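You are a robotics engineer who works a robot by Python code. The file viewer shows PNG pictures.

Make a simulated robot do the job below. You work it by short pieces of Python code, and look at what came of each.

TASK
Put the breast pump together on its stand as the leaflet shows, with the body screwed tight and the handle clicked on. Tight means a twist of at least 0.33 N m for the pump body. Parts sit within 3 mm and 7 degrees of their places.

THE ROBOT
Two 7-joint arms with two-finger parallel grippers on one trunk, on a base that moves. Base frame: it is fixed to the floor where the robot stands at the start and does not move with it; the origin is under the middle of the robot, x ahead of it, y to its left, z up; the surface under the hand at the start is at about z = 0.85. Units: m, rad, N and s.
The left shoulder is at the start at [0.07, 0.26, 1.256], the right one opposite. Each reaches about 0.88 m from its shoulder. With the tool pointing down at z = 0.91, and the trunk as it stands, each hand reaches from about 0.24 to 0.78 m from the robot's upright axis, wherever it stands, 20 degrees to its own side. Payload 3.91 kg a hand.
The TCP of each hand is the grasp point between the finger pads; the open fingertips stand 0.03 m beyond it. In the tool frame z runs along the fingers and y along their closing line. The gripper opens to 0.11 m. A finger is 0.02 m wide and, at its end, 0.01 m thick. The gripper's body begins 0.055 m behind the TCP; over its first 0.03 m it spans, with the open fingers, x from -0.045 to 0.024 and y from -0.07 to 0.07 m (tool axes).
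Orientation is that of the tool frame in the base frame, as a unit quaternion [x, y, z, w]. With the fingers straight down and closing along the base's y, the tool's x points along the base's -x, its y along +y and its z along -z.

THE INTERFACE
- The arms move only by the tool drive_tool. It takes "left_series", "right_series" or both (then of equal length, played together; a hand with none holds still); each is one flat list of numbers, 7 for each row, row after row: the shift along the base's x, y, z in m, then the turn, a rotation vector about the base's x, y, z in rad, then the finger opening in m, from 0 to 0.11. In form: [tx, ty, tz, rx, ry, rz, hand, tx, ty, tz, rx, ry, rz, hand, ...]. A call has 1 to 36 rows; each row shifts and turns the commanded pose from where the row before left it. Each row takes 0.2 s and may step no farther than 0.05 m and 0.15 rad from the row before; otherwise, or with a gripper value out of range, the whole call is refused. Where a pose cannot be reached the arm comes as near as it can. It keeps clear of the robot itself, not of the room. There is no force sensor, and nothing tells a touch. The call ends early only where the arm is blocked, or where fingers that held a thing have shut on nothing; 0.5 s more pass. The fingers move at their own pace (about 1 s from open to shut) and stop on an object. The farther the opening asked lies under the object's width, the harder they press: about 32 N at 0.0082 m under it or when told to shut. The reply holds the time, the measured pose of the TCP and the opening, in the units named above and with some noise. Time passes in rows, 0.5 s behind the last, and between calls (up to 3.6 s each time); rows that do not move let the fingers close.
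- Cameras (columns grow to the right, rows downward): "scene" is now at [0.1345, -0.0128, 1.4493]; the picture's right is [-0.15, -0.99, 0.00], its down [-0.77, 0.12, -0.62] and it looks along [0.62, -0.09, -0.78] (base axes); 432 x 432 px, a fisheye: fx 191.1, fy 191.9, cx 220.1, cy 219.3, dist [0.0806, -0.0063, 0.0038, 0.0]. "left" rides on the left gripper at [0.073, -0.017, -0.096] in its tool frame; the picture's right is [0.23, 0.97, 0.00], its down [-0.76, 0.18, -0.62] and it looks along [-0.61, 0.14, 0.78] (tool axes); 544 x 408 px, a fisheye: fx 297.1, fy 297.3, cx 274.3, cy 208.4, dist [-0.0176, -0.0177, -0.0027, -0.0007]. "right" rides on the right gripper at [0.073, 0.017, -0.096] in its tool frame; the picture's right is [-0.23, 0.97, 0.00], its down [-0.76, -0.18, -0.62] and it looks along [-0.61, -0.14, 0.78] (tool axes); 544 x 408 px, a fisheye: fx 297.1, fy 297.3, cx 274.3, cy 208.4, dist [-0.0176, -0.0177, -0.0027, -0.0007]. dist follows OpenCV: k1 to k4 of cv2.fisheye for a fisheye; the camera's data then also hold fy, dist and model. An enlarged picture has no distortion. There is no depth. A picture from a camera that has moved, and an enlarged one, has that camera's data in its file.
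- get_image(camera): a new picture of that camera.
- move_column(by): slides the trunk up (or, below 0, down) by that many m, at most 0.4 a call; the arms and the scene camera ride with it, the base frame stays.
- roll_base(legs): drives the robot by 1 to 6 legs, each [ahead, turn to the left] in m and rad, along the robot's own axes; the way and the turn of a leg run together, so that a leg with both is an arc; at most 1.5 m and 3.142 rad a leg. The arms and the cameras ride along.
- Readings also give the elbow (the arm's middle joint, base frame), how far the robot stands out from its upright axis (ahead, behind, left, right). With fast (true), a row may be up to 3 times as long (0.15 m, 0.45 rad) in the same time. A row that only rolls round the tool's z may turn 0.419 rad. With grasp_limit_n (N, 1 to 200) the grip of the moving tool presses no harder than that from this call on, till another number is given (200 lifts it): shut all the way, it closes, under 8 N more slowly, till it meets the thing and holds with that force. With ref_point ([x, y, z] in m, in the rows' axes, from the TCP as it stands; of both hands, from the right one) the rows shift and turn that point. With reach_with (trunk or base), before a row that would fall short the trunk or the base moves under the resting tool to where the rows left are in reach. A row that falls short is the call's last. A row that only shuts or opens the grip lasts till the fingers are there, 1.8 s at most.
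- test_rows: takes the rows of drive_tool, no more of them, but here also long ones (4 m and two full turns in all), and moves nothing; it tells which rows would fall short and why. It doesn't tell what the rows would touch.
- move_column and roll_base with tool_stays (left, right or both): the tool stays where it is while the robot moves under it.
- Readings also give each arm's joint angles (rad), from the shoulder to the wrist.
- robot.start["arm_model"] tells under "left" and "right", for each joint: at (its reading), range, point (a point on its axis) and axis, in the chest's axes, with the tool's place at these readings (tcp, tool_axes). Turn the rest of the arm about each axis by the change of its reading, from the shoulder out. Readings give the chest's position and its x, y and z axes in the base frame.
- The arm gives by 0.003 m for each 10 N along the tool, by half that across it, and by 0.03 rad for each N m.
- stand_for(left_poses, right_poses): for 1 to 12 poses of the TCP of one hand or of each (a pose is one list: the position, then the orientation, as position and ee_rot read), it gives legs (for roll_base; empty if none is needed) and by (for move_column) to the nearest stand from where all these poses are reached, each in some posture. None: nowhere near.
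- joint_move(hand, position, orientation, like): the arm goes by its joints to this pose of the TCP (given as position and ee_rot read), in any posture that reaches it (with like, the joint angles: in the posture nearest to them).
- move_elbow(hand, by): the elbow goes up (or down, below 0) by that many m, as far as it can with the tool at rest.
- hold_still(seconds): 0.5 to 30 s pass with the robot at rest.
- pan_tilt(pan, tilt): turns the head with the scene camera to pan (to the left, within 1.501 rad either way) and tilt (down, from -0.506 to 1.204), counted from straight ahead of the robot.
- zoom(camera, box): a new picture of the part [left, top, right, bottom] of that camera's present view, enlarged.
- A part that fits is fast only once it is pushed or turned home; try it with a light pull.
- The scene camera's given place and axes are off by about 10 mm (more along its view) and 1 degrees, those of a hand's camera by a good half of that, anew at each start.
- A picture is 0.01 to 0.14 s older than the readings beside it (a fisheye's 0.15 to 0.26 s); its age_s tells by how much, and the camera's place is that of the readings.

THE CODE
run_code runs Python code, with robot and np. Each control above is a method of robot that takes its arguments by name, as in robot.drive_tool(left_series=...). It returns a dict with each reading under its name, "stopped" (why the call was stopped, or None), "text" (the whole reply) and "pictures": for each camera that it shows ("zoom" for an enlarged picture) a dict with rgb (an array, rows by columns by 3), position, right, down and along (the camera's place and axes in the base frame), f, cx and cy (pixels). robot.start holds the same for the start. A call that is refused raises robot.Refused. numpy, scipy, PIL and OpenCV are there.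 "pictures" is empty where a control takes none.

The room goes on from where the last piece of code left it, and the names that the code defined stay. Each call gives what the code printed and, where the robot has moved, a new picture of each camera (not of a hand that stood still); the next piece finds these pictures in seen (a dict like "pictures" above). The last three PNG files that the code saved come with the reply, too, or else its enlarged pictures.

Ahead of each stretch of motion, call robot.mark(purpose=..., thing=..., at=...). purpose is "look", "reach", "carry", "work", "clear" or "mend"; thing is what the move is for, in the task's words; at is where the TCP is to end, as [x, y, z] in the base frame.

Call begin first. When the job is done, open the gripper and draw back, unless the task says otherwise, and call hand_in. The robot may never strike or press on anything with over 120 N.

Request:
begin()

```text
The code runs in /workdir/runs/start0.
time_s: 0.0
left_position: [0.5939, 0.2185, 1.1011]
left_ee_rot: [0.001, 1.0, 0.0, -0.001]
left_opening: 0.1102
left_joint angles: [1.937, 0.384, -1.885, 1.401, -1.459, 0.363, 2.555]
left_elbow: [0.4087, 0.3742, 1.379]
right_position: [0.5979, -0.2635, 1.1055]
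right_ee_rot: [0.0, 1.0, 0.0, 0.0]
right_opening: 0.1099
right_joint angles: [1.96, 0.456, -1.929, 1.388, -1.459, 0.374, 2.461]
right_elbow: [0.4021, -0.4014, 1.3791]
trunk travel left (down, up): [-0.766, 0.174]
robot x, y, heading: [-0.0, 0.0016, 0.001]
stands out: [0.651, 0.284, 0.454, 0.481]
chest position: [-0.0005, -0.0009, 1.2557]
chest axes: [[1.0, 0.0, -0.0002], [0.0, 1.0, 0.0], [0.0002, 0.0, 1.0]]
head pan, tilt: [-0.152, 0.897]
at 0 s; pictures: scene, right, left
```

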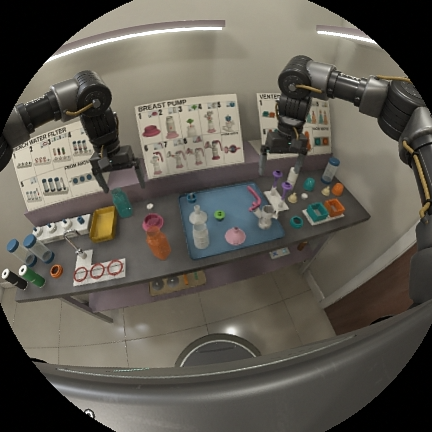

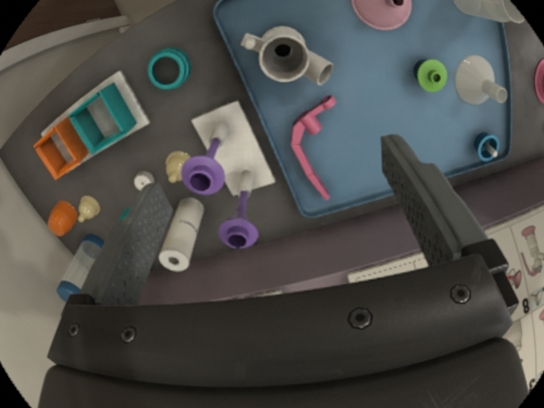

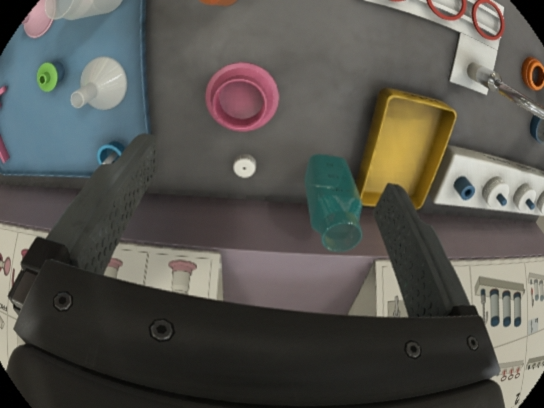

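```python
from PIL import Image
import cv2
def save(p,name,scale=1):
    im=Image.fromarray(p['rgb'] if isinstance(p,dict) else p)
    if scale!=1: im=im.resize((int(im.width*scale),int(im.height*scale)),Image.LANCZOS)
    im.save(name)
def zoom(cam,box,name=None,scale=1):
    r=robot.zoom(camera=cam,box=box)
    p=r['pictures']['zoom']
    if name: save(p,name,scale)
    return p
p=zoom('scene',[130,85,250,185],'a.png')
print({k:(v if k!='rgb' else v.shape) for k,v in p.items()})
p=zoom('scene',[175,175,290,265],'b.png')
p=zoom('scene',[100,180,190,270],'c.png')
print(robot.start.keys()); print(robot.start['arm_model'])
print({k:(v if k!='rgb' else v.shape) for k,v in robot.start['pictures']['left'].items()})
```

```text
{'position': array([ 0.1345, -0.0128,  1.4493]), 'right': array([-0.1508, -0.9886,  0.    ]), 'down': array([-0.7726,  0.1178, -0.6239]), 'along': array([ 0.6167, -0.0941, -0.7815]), 'f': 568.4, 'cx': 329.0, 'cy': 511.7, 'age_s': 0.214, 'rgb': (432, 432, 3)}
dict_keys(['stopped', 'text', 'time_s', 'left_position', 'left_ee_rot', 'left_opening', 'left_joint angles', 'left_elbow', 'right_position', 'right_ee_rot', 'right_opening', 'right_joint angles', 'right_elbow', 'trunk travel left (down, up)', 'robot x, y, heading', 'stands out', 'chest position', 'chest axes', 'head pan, tilt', 'pictures', 'arm_model'])
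{'left': {'at': [1.93662, 0.38467, -1.88583, 1.40167, -1.45997, 0.36268, 2.55446], 'range': [[-1.15192, 2.96706], [-0.40143, 2.56563], [-2.56563, 2.56563], [0.03491, 2.51327], [-1.46608, 1.46608], [-2.00713, 2.00713], [-3.00197, 3.00197]], 'point': [[0.0697, 0.1878, 0.0001], [0.0697, 0.2602, 0.0001], [0.168, 0.3028, 0.0377], [0.411, 0.3749, 0.1206], [0.5705, 0.204, 0.1076], [0.5934, 0.2192, 0.0351], [0.5934, 0.2192, -0.0199]], 'axis': [[0.0, -1.0, 0.0], [-0.3579, 0.0, 0.9338], [-0.8655, -0.3753, -0.3317], [0.2317, 0.2871, -0.9295], [-0.7785, -0.5183, -0.3541], [-0.5542, 0.8324, 0.0], [0.0006, 0.0004, 1.0]], 'slides': [False, False, False, False, False, False, False], 'tcp': [0.5933, 0.2191, -0.1549], 'tool_axes': [[-1.0, -0.0002, 0.0006], [-0.0002, 1.0, -0.0004], [-0.0006, -0.0004, -1.0]]}, 'right': {'at': [1.96, 0.45553, -1.92876, 1.38771, -1.45997, 0.37437, 2.46091], 'range': [[-1.15192, 2.96706], [-0.40143, 2.56563], [-2.56563, 2.56563], [0.03491, 2.51327], [-1.46608, 1.46608], [-2.00713, 2.00713], [-3.00197, 3.00197]], 'point': [[0.0697, -0.1878, 0.0001], [0.0697, -0.2601, 0.0001], [0.164, -0.3101, 0.0388], [0.4, -0.4005, 0.1239], [0.5749, -0.2453, 0.1114], [0.597, -0.2632, 0.0393], [0.597, -0.2632, -0.0157]], 'axis': [[0.0, -1.0, 0.0], [0.3797, 0.0, -0.9251], [0.8308, -0.4399, 0.341], [-0.2131, 0.3147, 0.925], [0.7232, -0.5857, 0.3659], [0.6293, 0.7772, 0.0002], [0.0003, 0.0, -1.0]], 'slides': [False, False, False, False, False, False, False], 'tcp': [0.597, -0.2631, -0.1507], 'tool_axes': [[-1.0, 0.0001, -0.0003], [0.0001, 1.0, 0.0], [0.0003, 0.0, -1.0]]}}
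{'position': array([0.5211, 0.2024, 1.1961]), 'right': array([-0.2263,  0.9741, -0.0018]), 'down': array([0.7615, 0.178 , 0.6232]), 'along': array([ 0.6074,  0.1396, -0.782 ]), 'f': 297.1, 'cx': 274.3, 'cy': 208.4, 'fy': 297.3, 'dist': array([-0.0176, -0.0177, -0.0027, -0.0007]), 'model': 'fisheye', 'age_s': 0.161, 'rgb': (408, 544, 3)}
at 0 s; pictures: a.png, b.png, c.png
```

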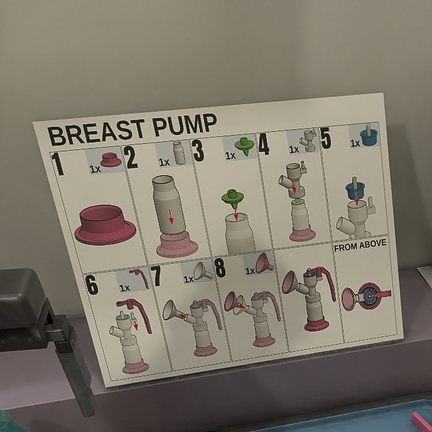

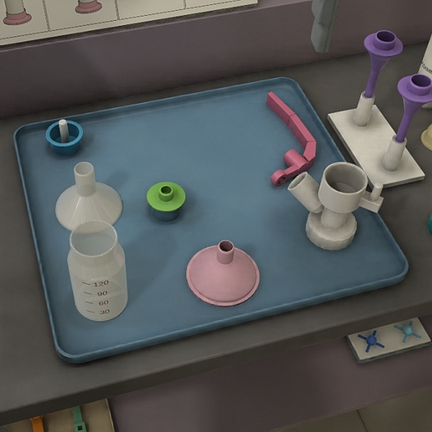

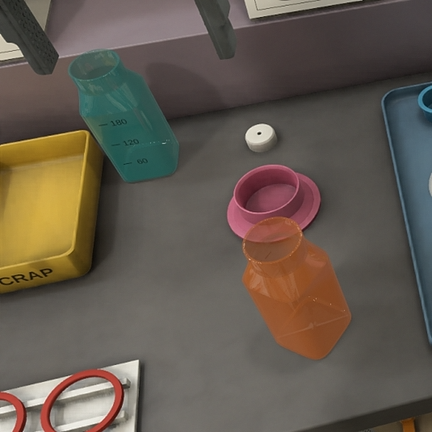

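```python
p=zoom('scene',[138,108,178,148],'a.png',2)
p=zoom('scene',[175,103,215,143],'b.png',2)
p=zoom('scene',[202,100,242,140],'c.png',2)
```

```text
at 0 s; pictures: a.png, b.png, c.png
```

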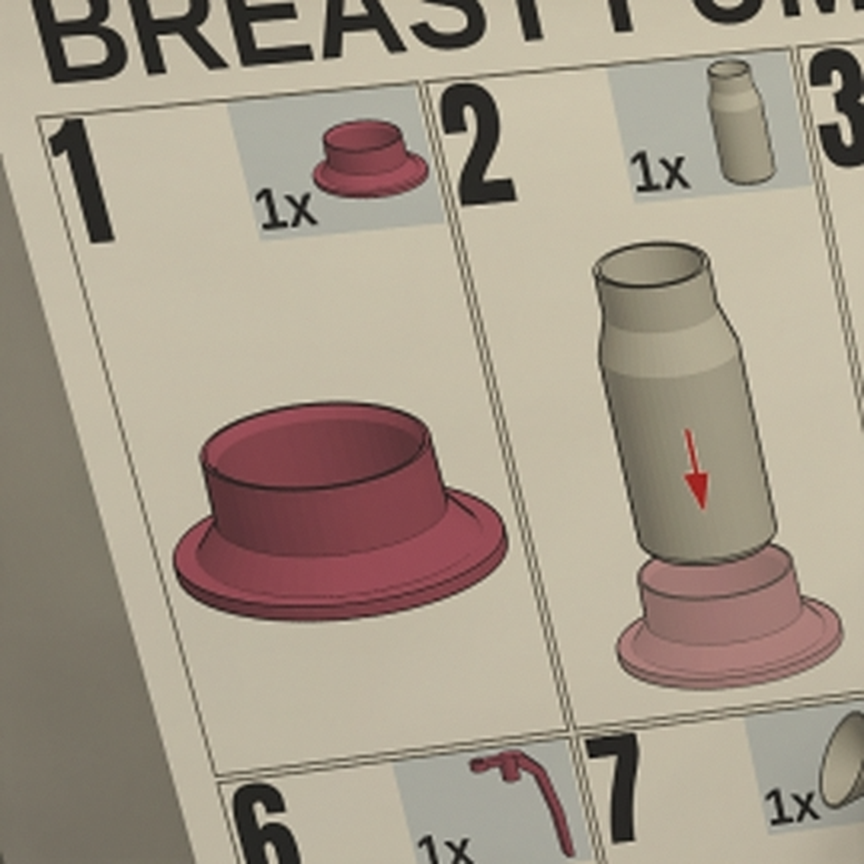

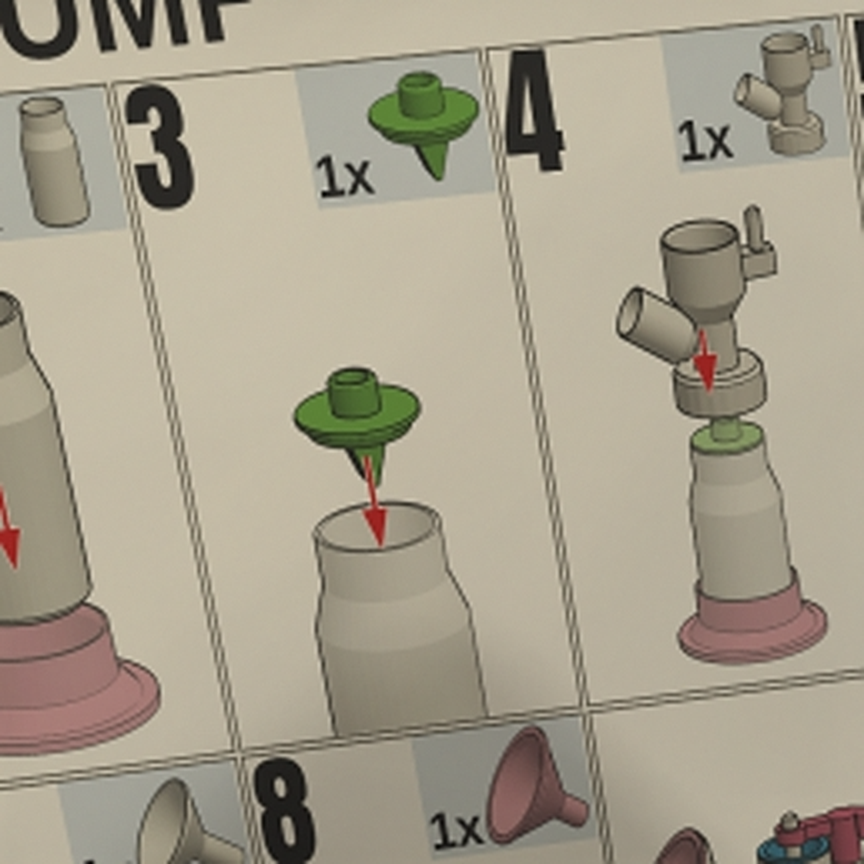

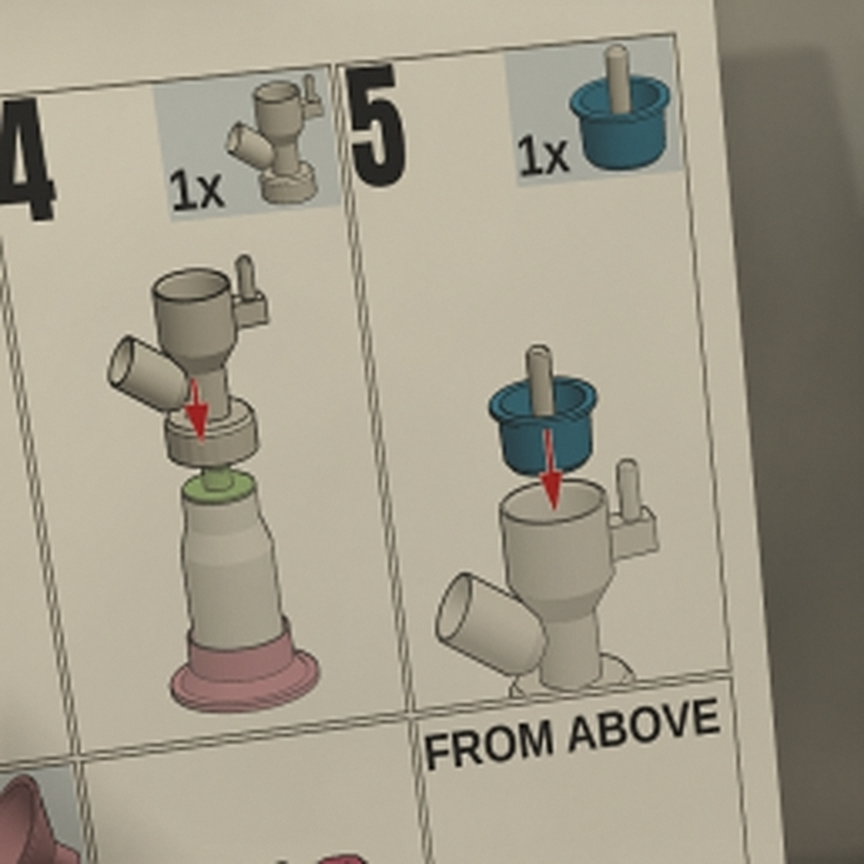

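```python
p=zoom('scene',[143,140,183,180],'a.png',2)
p=zoom('scene',[175,135,215,175],'b.png',2)
p=zoom('scene',[204,130,244,170],'c.png',2)
```

```text
at 0 s; pictures: a.png, b.png, c.png
```

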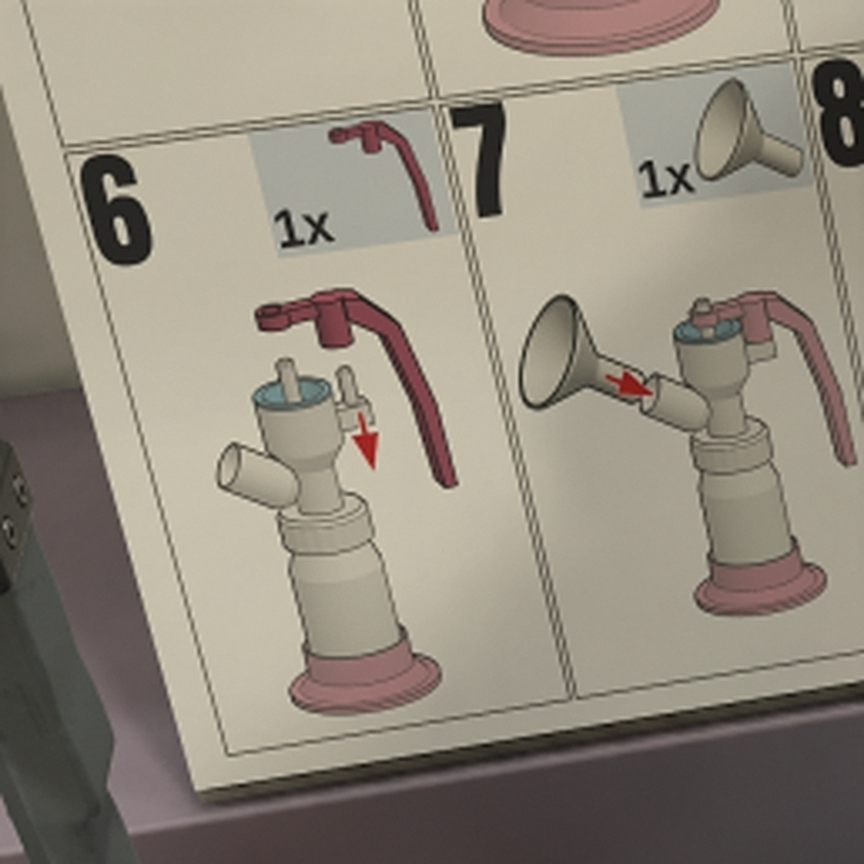

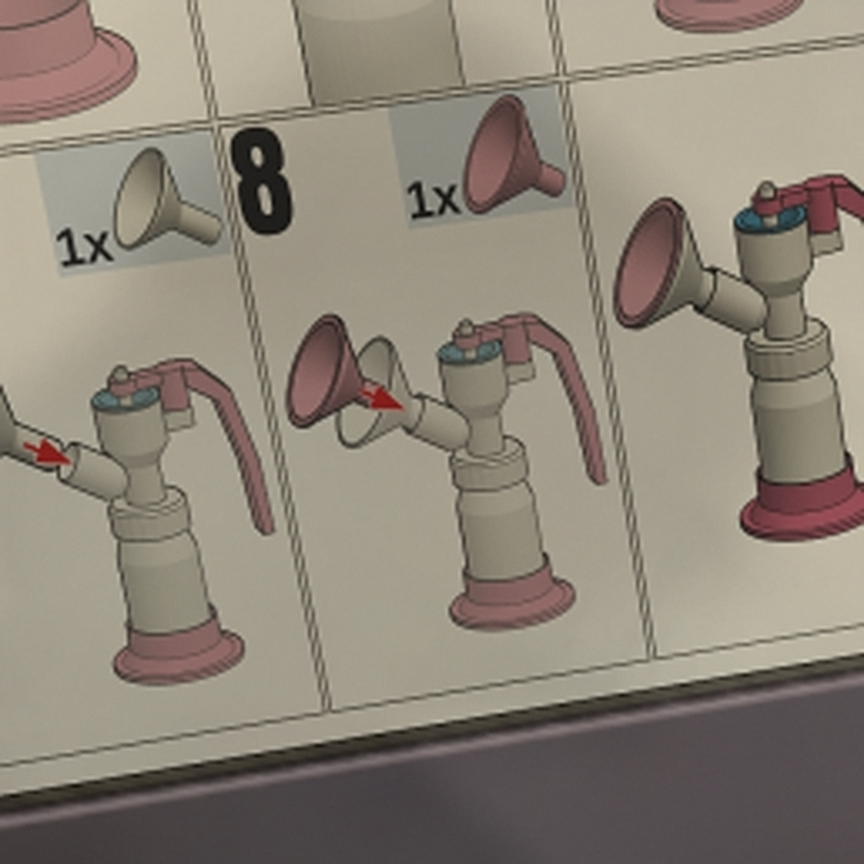

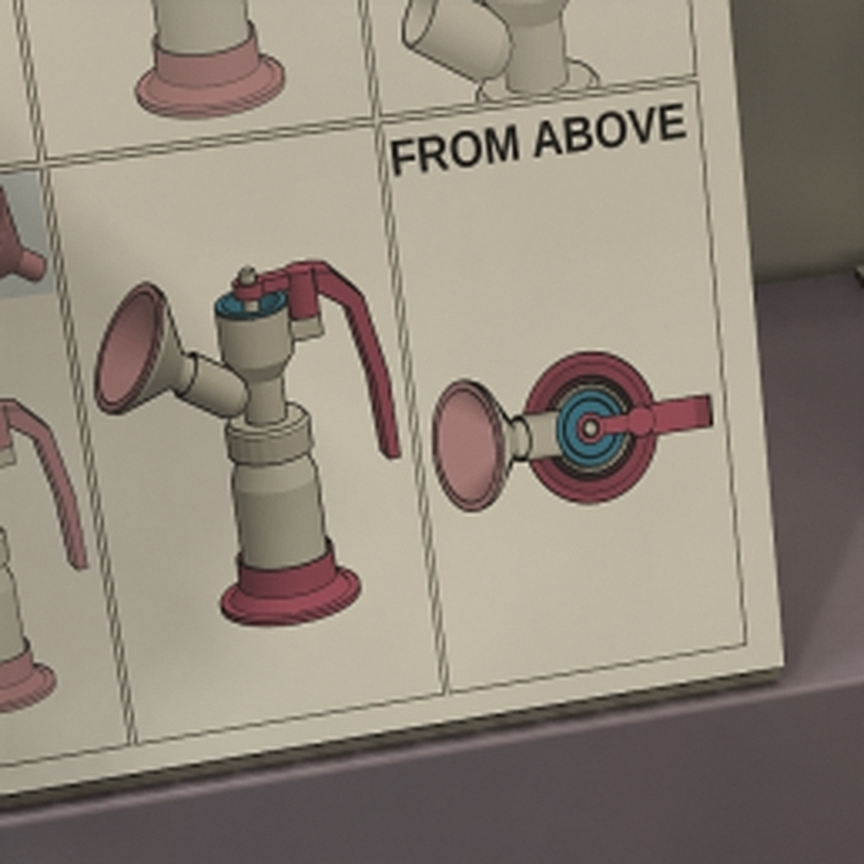

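```python
Z={}
Z['s_body']=zoom('scene',[242,186,286,230],'a.png',2)
Z['s_bottle']=zoom('scene',[178,207,222,251],'b.png',2)
Z['s_dia']=zoom('scene',[184,187,228,231],'c.png',2)
```

```text
at 0 s; pictures: a.png, b.png, c.png
```

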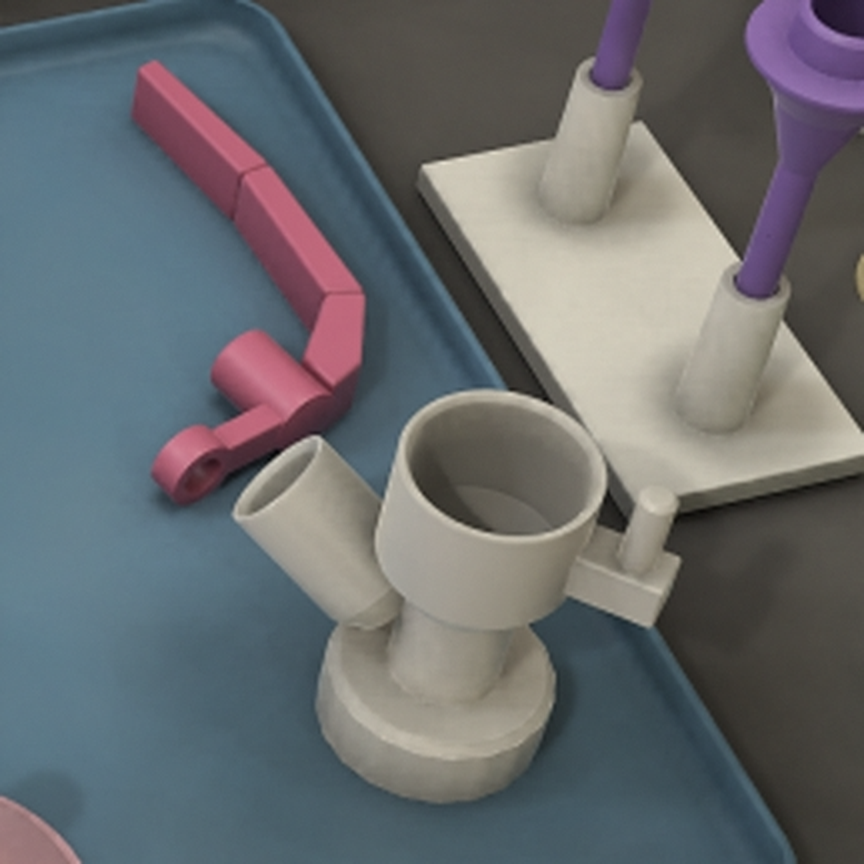

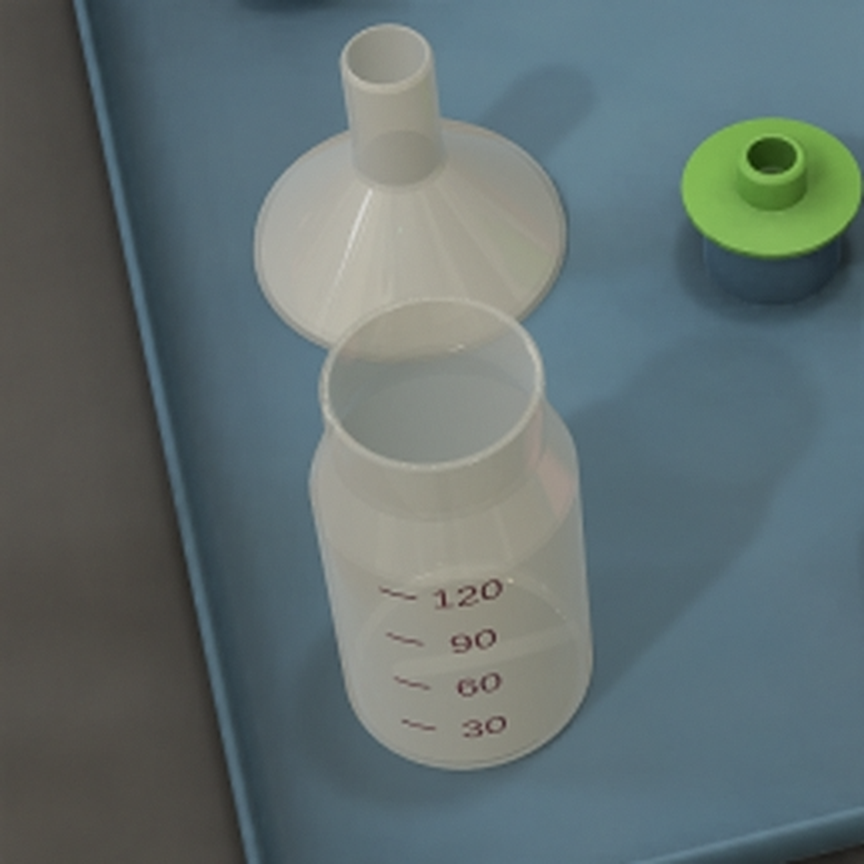

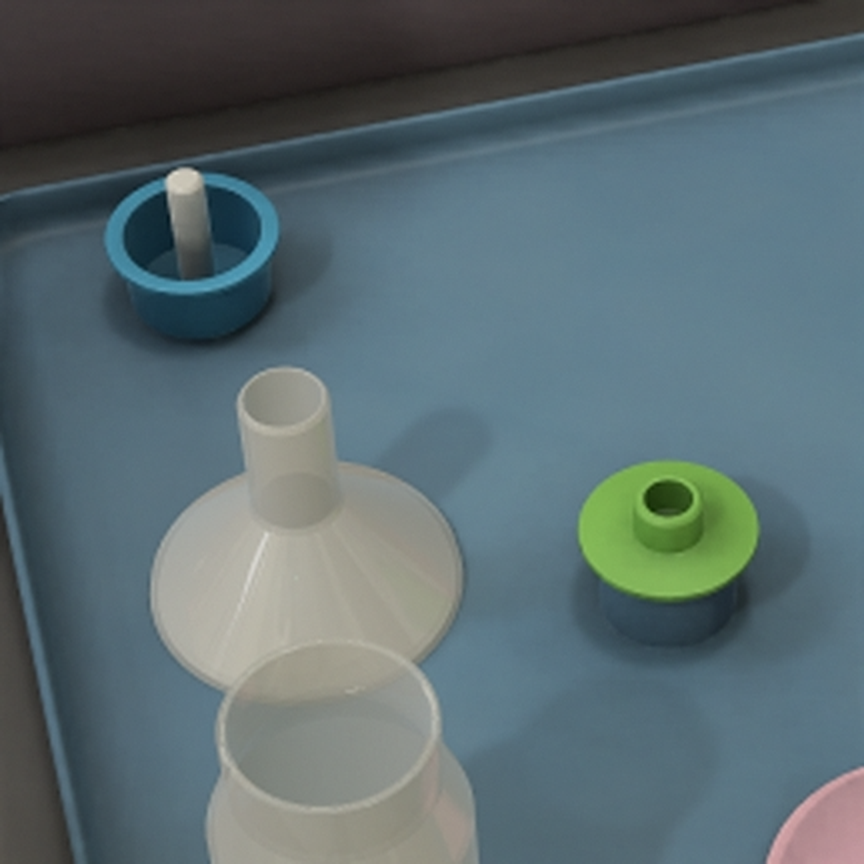

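```python
Z['r_body']=zoom('right',[230,15,350,105],'a.png',2)
Z['r_handle']=zoom('right',[240,90,400,210],'b.png',2)
Z['r_valve']=zoom('right',[400,35,520,125],'c.png',2)
print(Z['r_body']['rgb'].shape)
```

```text
(544, 544, 3)
at 0 s; pictures: a.png, b.png, c.png
```

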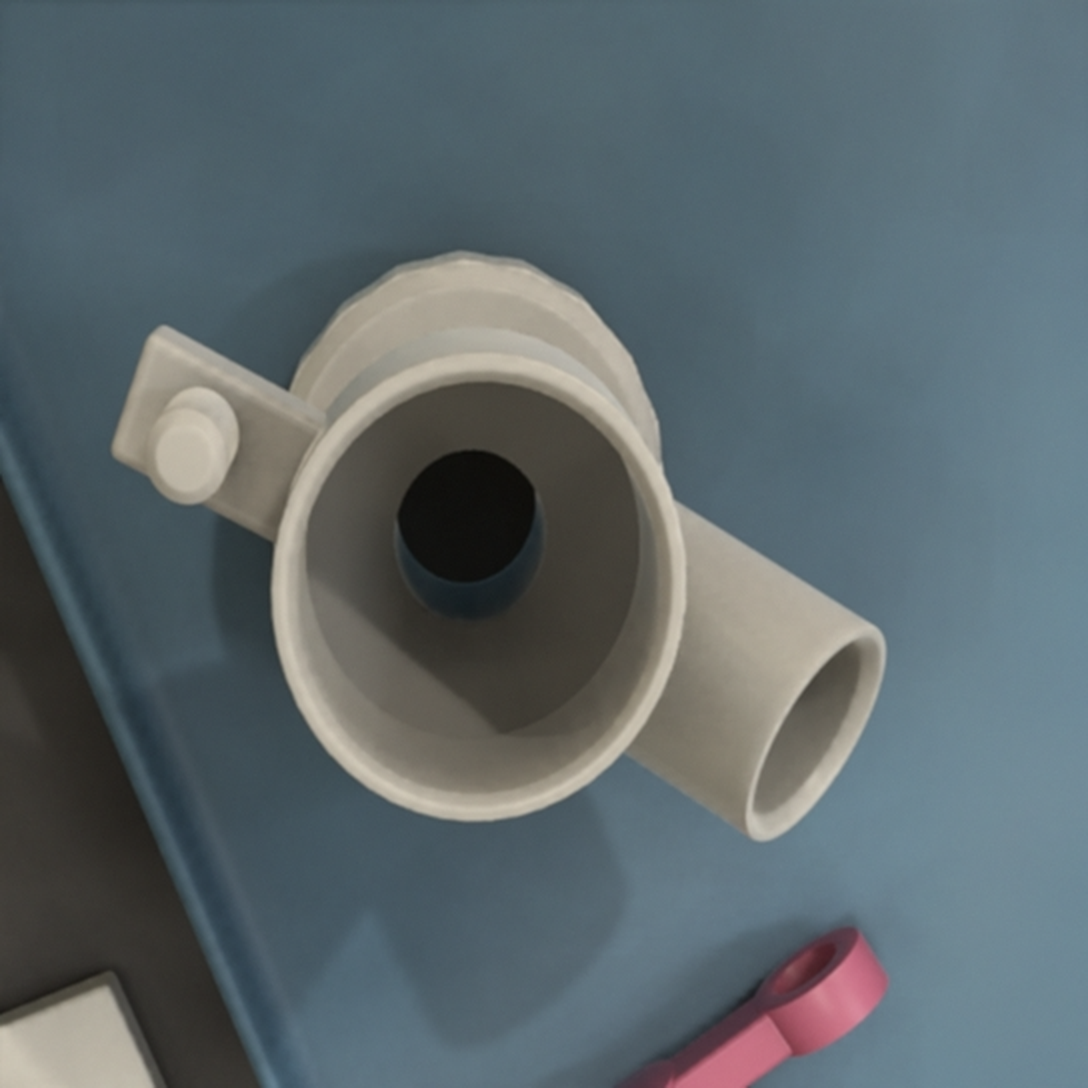

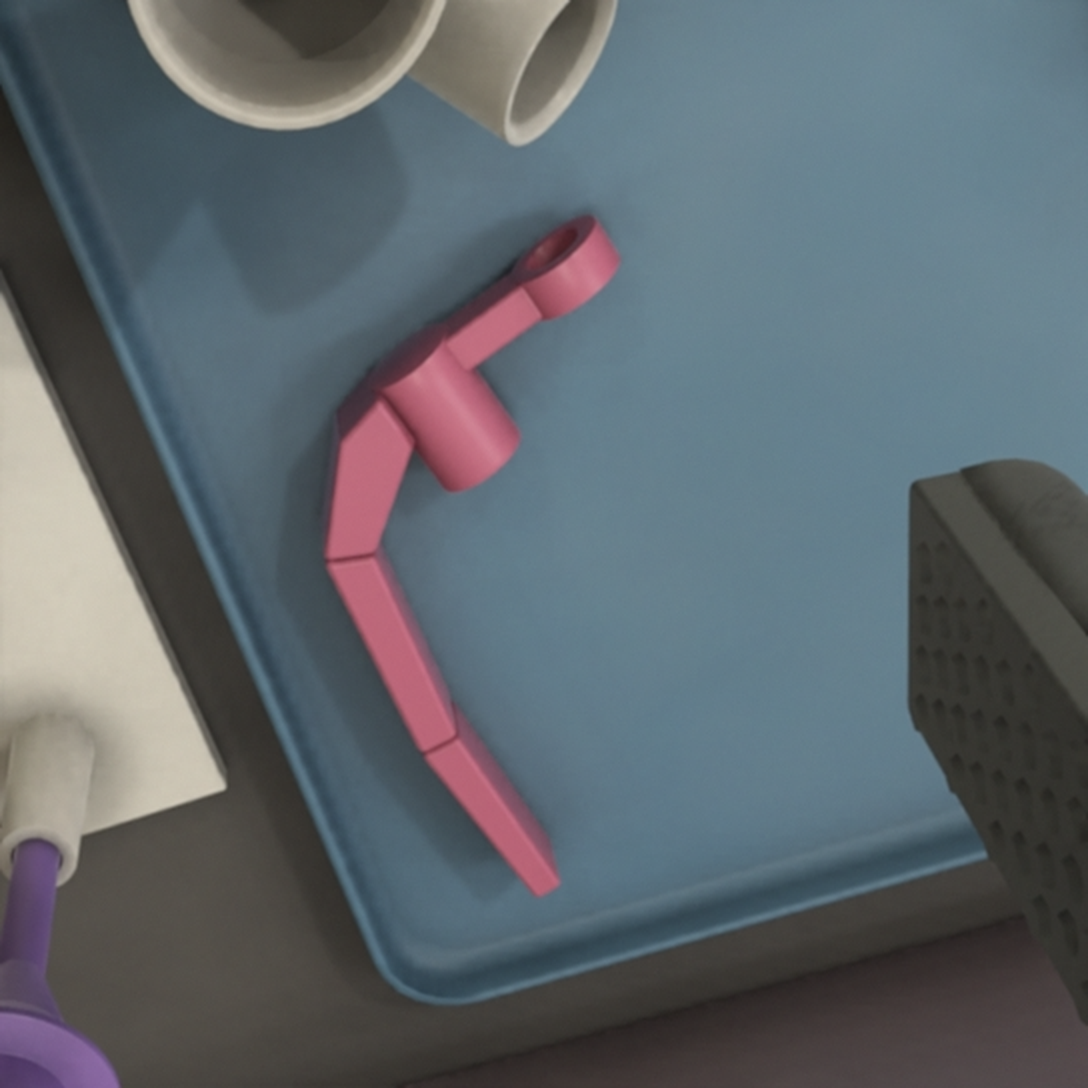

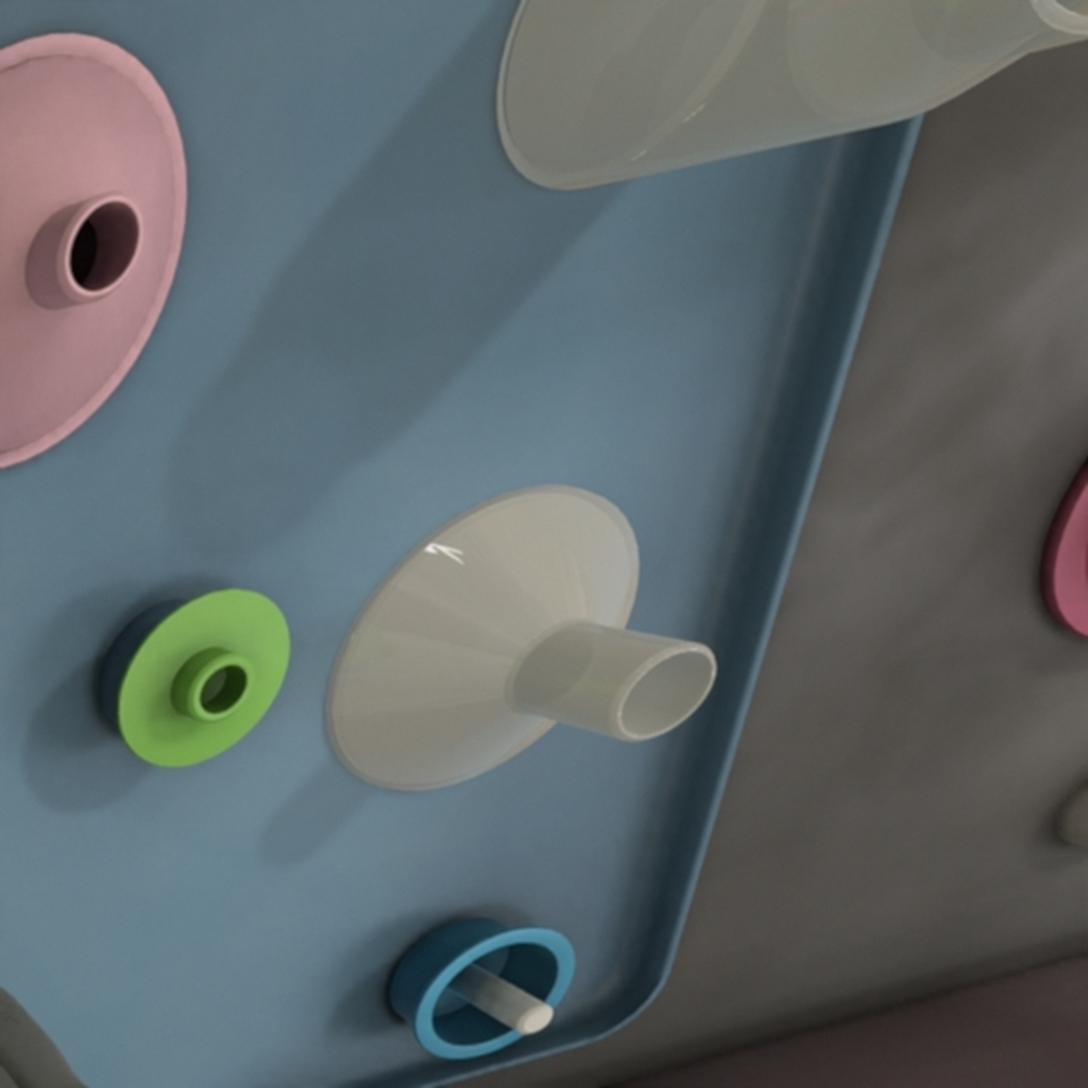

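```python
Z['l_stand']=zoom('left',[180,50,300,140],'a.png',2)
Z['l_valve']=zoom('left',[20,35,140,125],'b.png',2)
Z['s_stand']=zoom('scene',[131,200,175,244],'c.png',2)
```

```text
at 0 s; pictures: a.png, b.png, c.png
```

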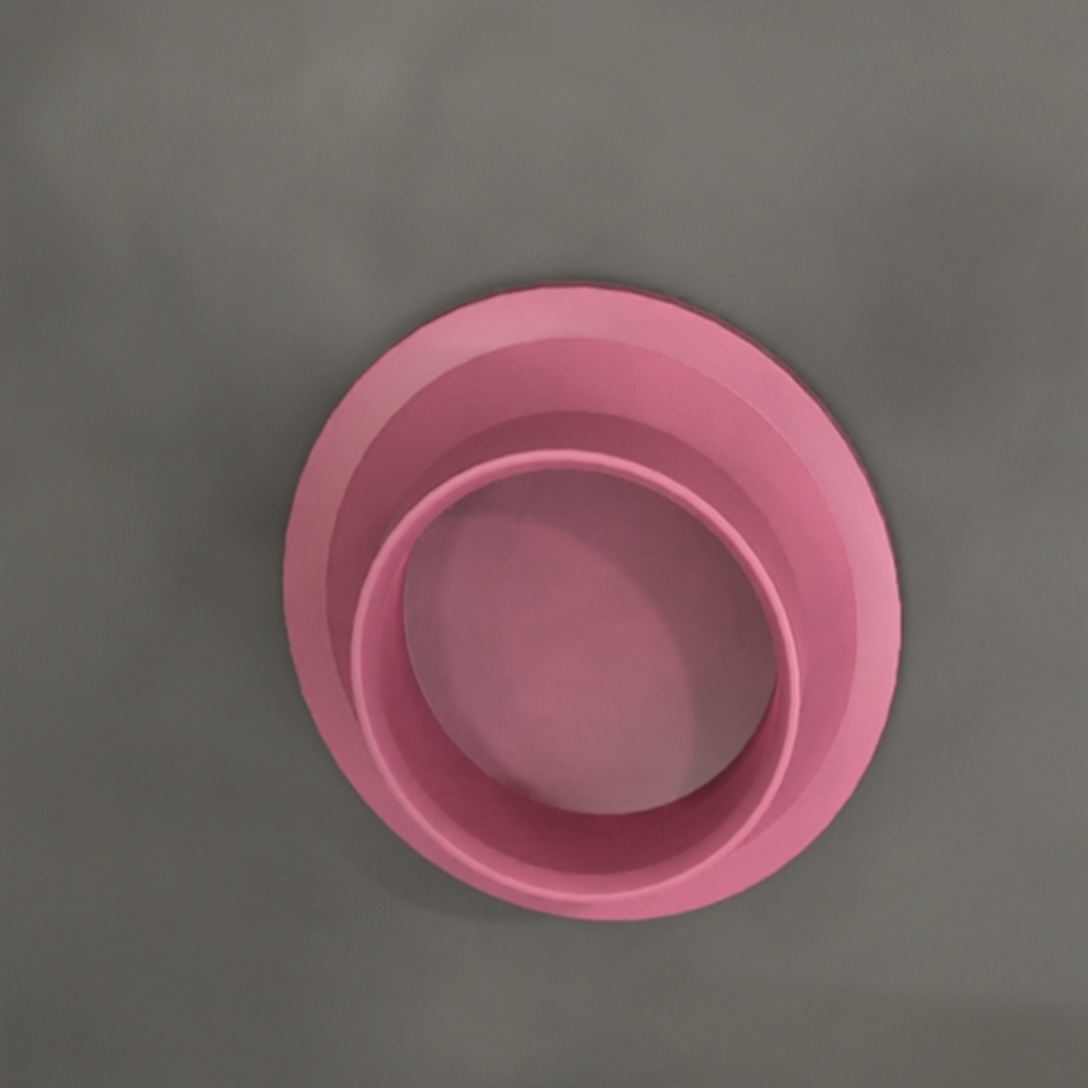

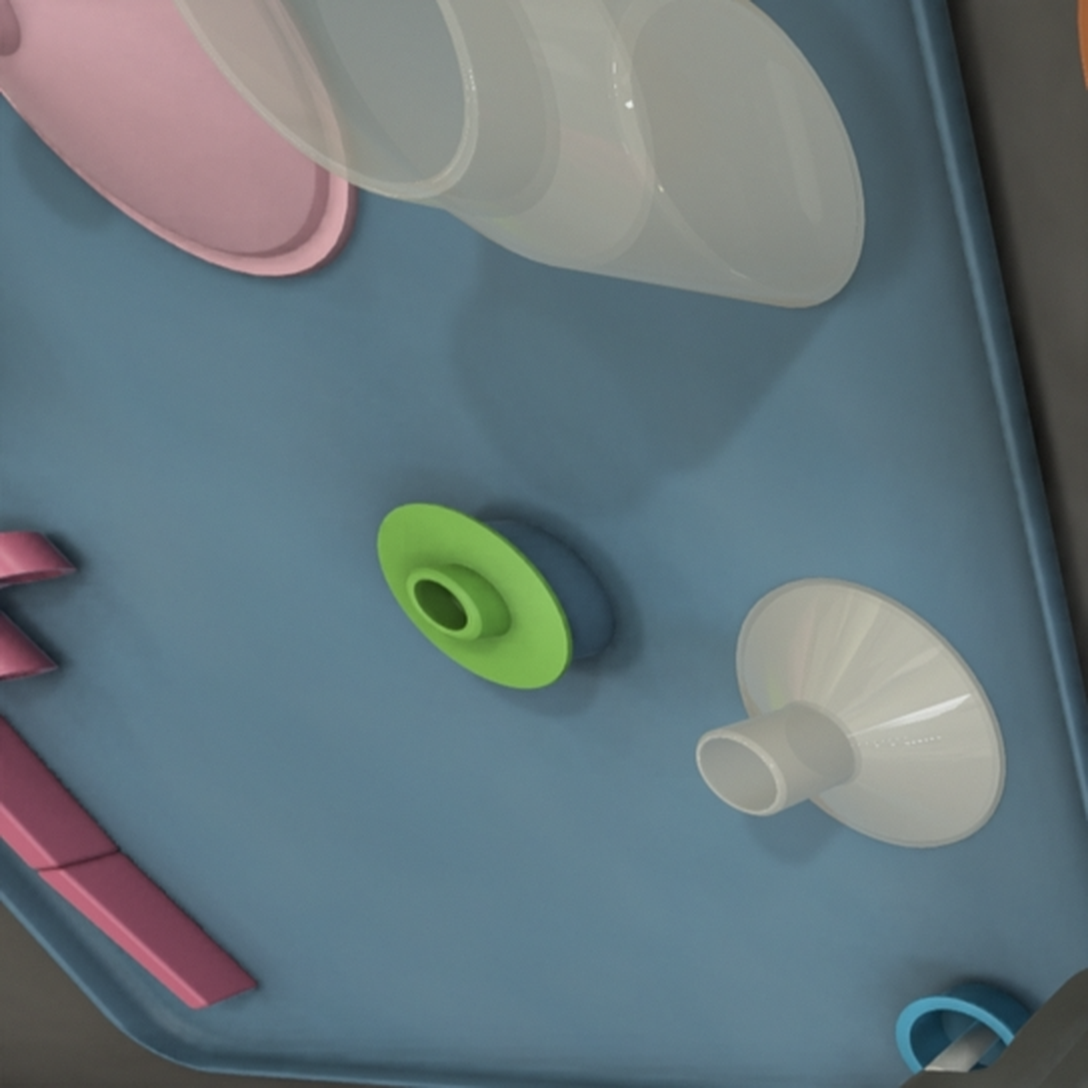

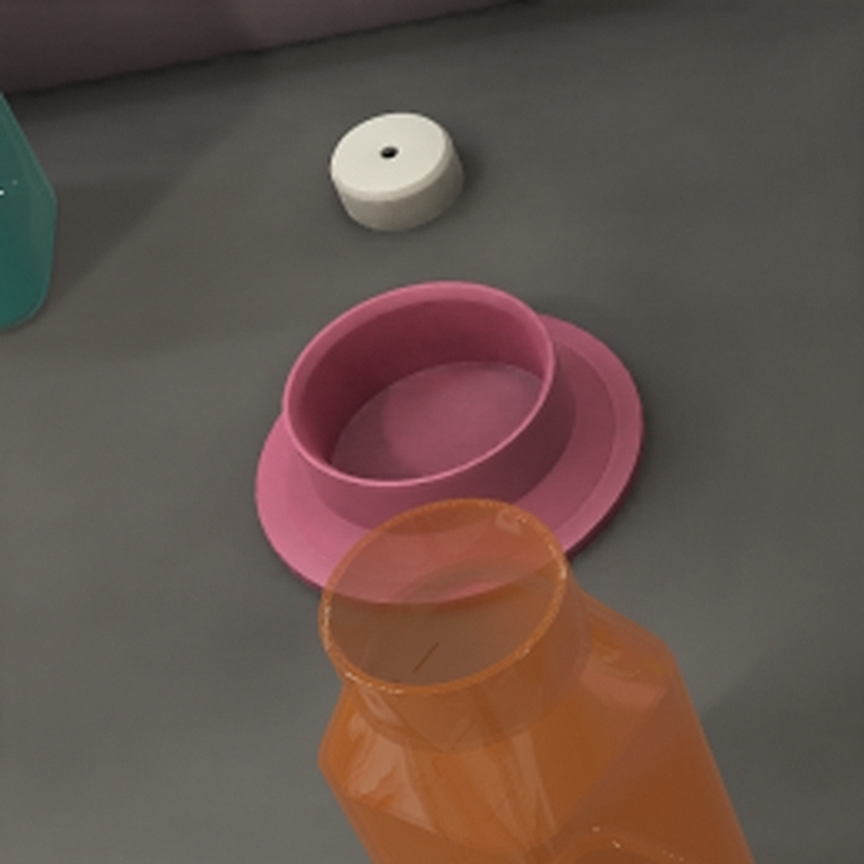

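```python
from scipy.spatial.transform import Rotation as Ro
from scipy.optimize import least_squares
np.set_printoptions(precision=4,suppress=True,linewidth=160)
CAL={'scene':np.zeros(6),'left':np.zeros(6),'right':np.zeros(6)}
for k,p in Z.items(): p['cam']={'s':'scene','l':'left','r':'right'}[k[0]]
def campose(p,cal=None):
    c=(cal or CAL)[p['cam']]
    R=np.array([p['right'],p['down'],p['along']],float).T
    U,_,Vt=np.linalg.svd(R); R=U@Vt
    return np.array(p['position'])+R@c[:3], R@Ro.from_rotvec(c[3:]).as_matrix()
def proj(p,X,cal=None):
    o,R=campose(p,cal); Y=(np.atleast_2d(X)-o)@R
    if p.get('model')=='fisheye':
        r=np.hypot(Y[:,0],Y[:,1]); th=np.arctan2(r,Y[:,2]); k=p['dist']
        td=th*(1+k[0]*th**2+k[1]*th**4+k[2]*th**6+k[3]*th**8)
        return np.c_[p['cx']+p['f']*td*Y[:,0]/r,p['cy']+p['fy']*td*Y[:,1]/r]
    return np.c_[p['cx']+p['f']*Y[:,0]/Y[:,2],p['cy']+p['f']*Y[:,1]/Y[:,2]]
def ray(p,u,v,cal=None):
    o,R=campose(p,cal)
    if p.get('model')=='fisheye':
        x=(u-p['cx'])/p['f'];y=(v-p['cy'])/p['fy'];td=np.hypot(x,y);th=td;k=p['dist']
        for _ in range(30): th=td/(1+k[0]*th**2+k[1]*th**4+k[2]*th**6+k[3]*th**8)
        d=np.array([np.sin(th)*x/td,np.sin(th)*y/td,np.cos(th)])
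    else:
        d=np.array([(u-p['cx'])/p['f'],(v-p['cy'])/p['f'],1]);d/=np.linalg.norm(d)
    return o,R@d
def px(u,v,s=2): return ((u+.5)/s-.5,(v+.5)/s-.5)
def onz(p,u,v,z):
    o,d=ray(p,u,v); return o+d*(z-o[2])/d[2]
def tri(obs):
    A=np.zeros((3,3));b=np.zeros(3);rs=[]
    for p,uv in obs:
        o,d=ray(p,*uv);M=np.eye(3)-np.outer(d,d);A+=M;b+=M@o;rs.append((o,M))
    X=np.linalg.solve(A,b); return X,np.array([np.linalg.norm(M@(X-o)) for o,M in rs])
def zoom(cam,box,name=None,scale=2):
    r=robot.zoom(camera=cam,box=[float(b) for b in box])
    p=r['pictures']['zoom'];p['cam']=cam
    if name: save(p,name,scale)
    return p
print('valve top',tri([(Z['s_dia'],px(668,497)),(Z['r_valve'],px(223,686)),(Z['l_valve'],px(440,604))]))
print('shield top',tri([(Z['s_dia'],px(283,401)),(Z['r_valve'],px(665,691)),(Z['l_valve'],px(740,773))]))
print('dia top',tri([(Z['s_dia'],px(184,180)),(Z['r_valve'],px(537,1018))]))
print('body top',tri([(Z['s_body'],px(502,467)),(Z['r_body'],px(479,591))]))
print('pin top',tri([(Z['s_body'],px(657,499)),(Z['r_body'],px(184,459))]))
print('port',tri([(Z['s_body'],px(277,477)),(Z['r_body'],px(815,732))]))
print('stand top',tri([(Z['s_stand'],px(420,384)),(Z['l_stand'],px(575,674))]))
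print('handle tip',tri([(Z['s_body'],px(147,65)),(Z['r_handle'],px(550,890))]))
r=robot.zoom(camera='left',box=[180,50,300,140]);print(r['text']);print(r.keys())
r=robot.get_image(camera='left');print(r['text']);print(r.keys())
```

```text
valve top (array([ 0.6178, -0.0822,  0.8884]), array([0.0067, 0.0047, 0.0028]))
shield top (array([0.6335, 0.0022, 0.9172]), array([0.0059, 0.0041, 0.0023]))
dia top (array([0.7295, 0.0211, 0.896 ]), array([0.0052, 0.0052]))
body top (array([ 0.5659, -0.2539,  0.9301]), array([0.0067, 0.0067]))
pin top (array([ 0.5473, -0.2809,  0.9346]), array([0.0063, 0.0063]))
port (array([ 0.5942, -0.2166,  0.9029]), array([0.0067, 0.0067]))
stand top (array([0.633 , 0.1883, 0.8709]), array([0.0012, 0.0012]))
handle tip (array([ 0.7682, -0.2339,  0.8754]), array([0.0082, 0.0082]))
3.92 times; it has an f, cx and cy of its own
dict_keys(['stopped', 'text', '3.92 times; it has an f, cx and cy of its own', 'pictures'])
taken
dict_keys(['stopped', 'text', 'taken', 'pictures'])
at 0 s; pictures: 020_zoom.png
```

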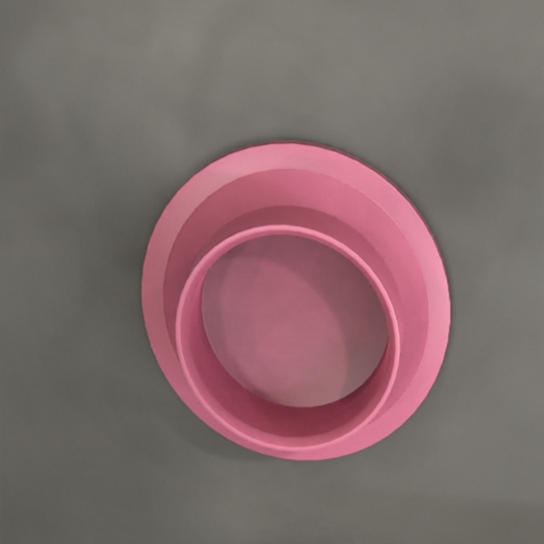

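```python
for i in range(3):
    p=robot.get_image(camera='left')['pictures']['left'];print(p['position'],p['right'],p['along'])
for i in range(2):
    p=robot.get_image(camera='scene')['pictures']['scene'];print(p['position'],p['right'],p['along'])
Z['l_fL']=zoom('left',[20,120,180,280],'a.png')
Z['l_fR']=zoom('left',[340,170,500,330],'b.png')
Z['s_hand']=zoom('scene',[80,120,160,200],'c.png')
```

```text
[0.5211 0.2024 1.1961] [-0.2263  0.9741 -0.0018] [ 0.6074  0.1396 -0.782 ]
[0.5211 0.2024 1.1961] [-0.2263  0.9741 -0.0018] [ 0.6074  0.1396 -0.782 ]
[0.5211 0.2024 1.1961] [-0.2263  0.9741 -0.0018] [ 0.6074  0.1396 -0.782 ]
[ 0.1345 -0.0128  1.4493] [-0.1508 -0.9886  0.    ] [ 0.6167 -0.0941 -0.7815]
[ 0.1345 -0.0128  1.4493] [-0.1508 -0.9886  0.    ] [ 0.6167 -0.0941 -0.7815]
at 0 s; pictures: a.png, b.png, c.png
```

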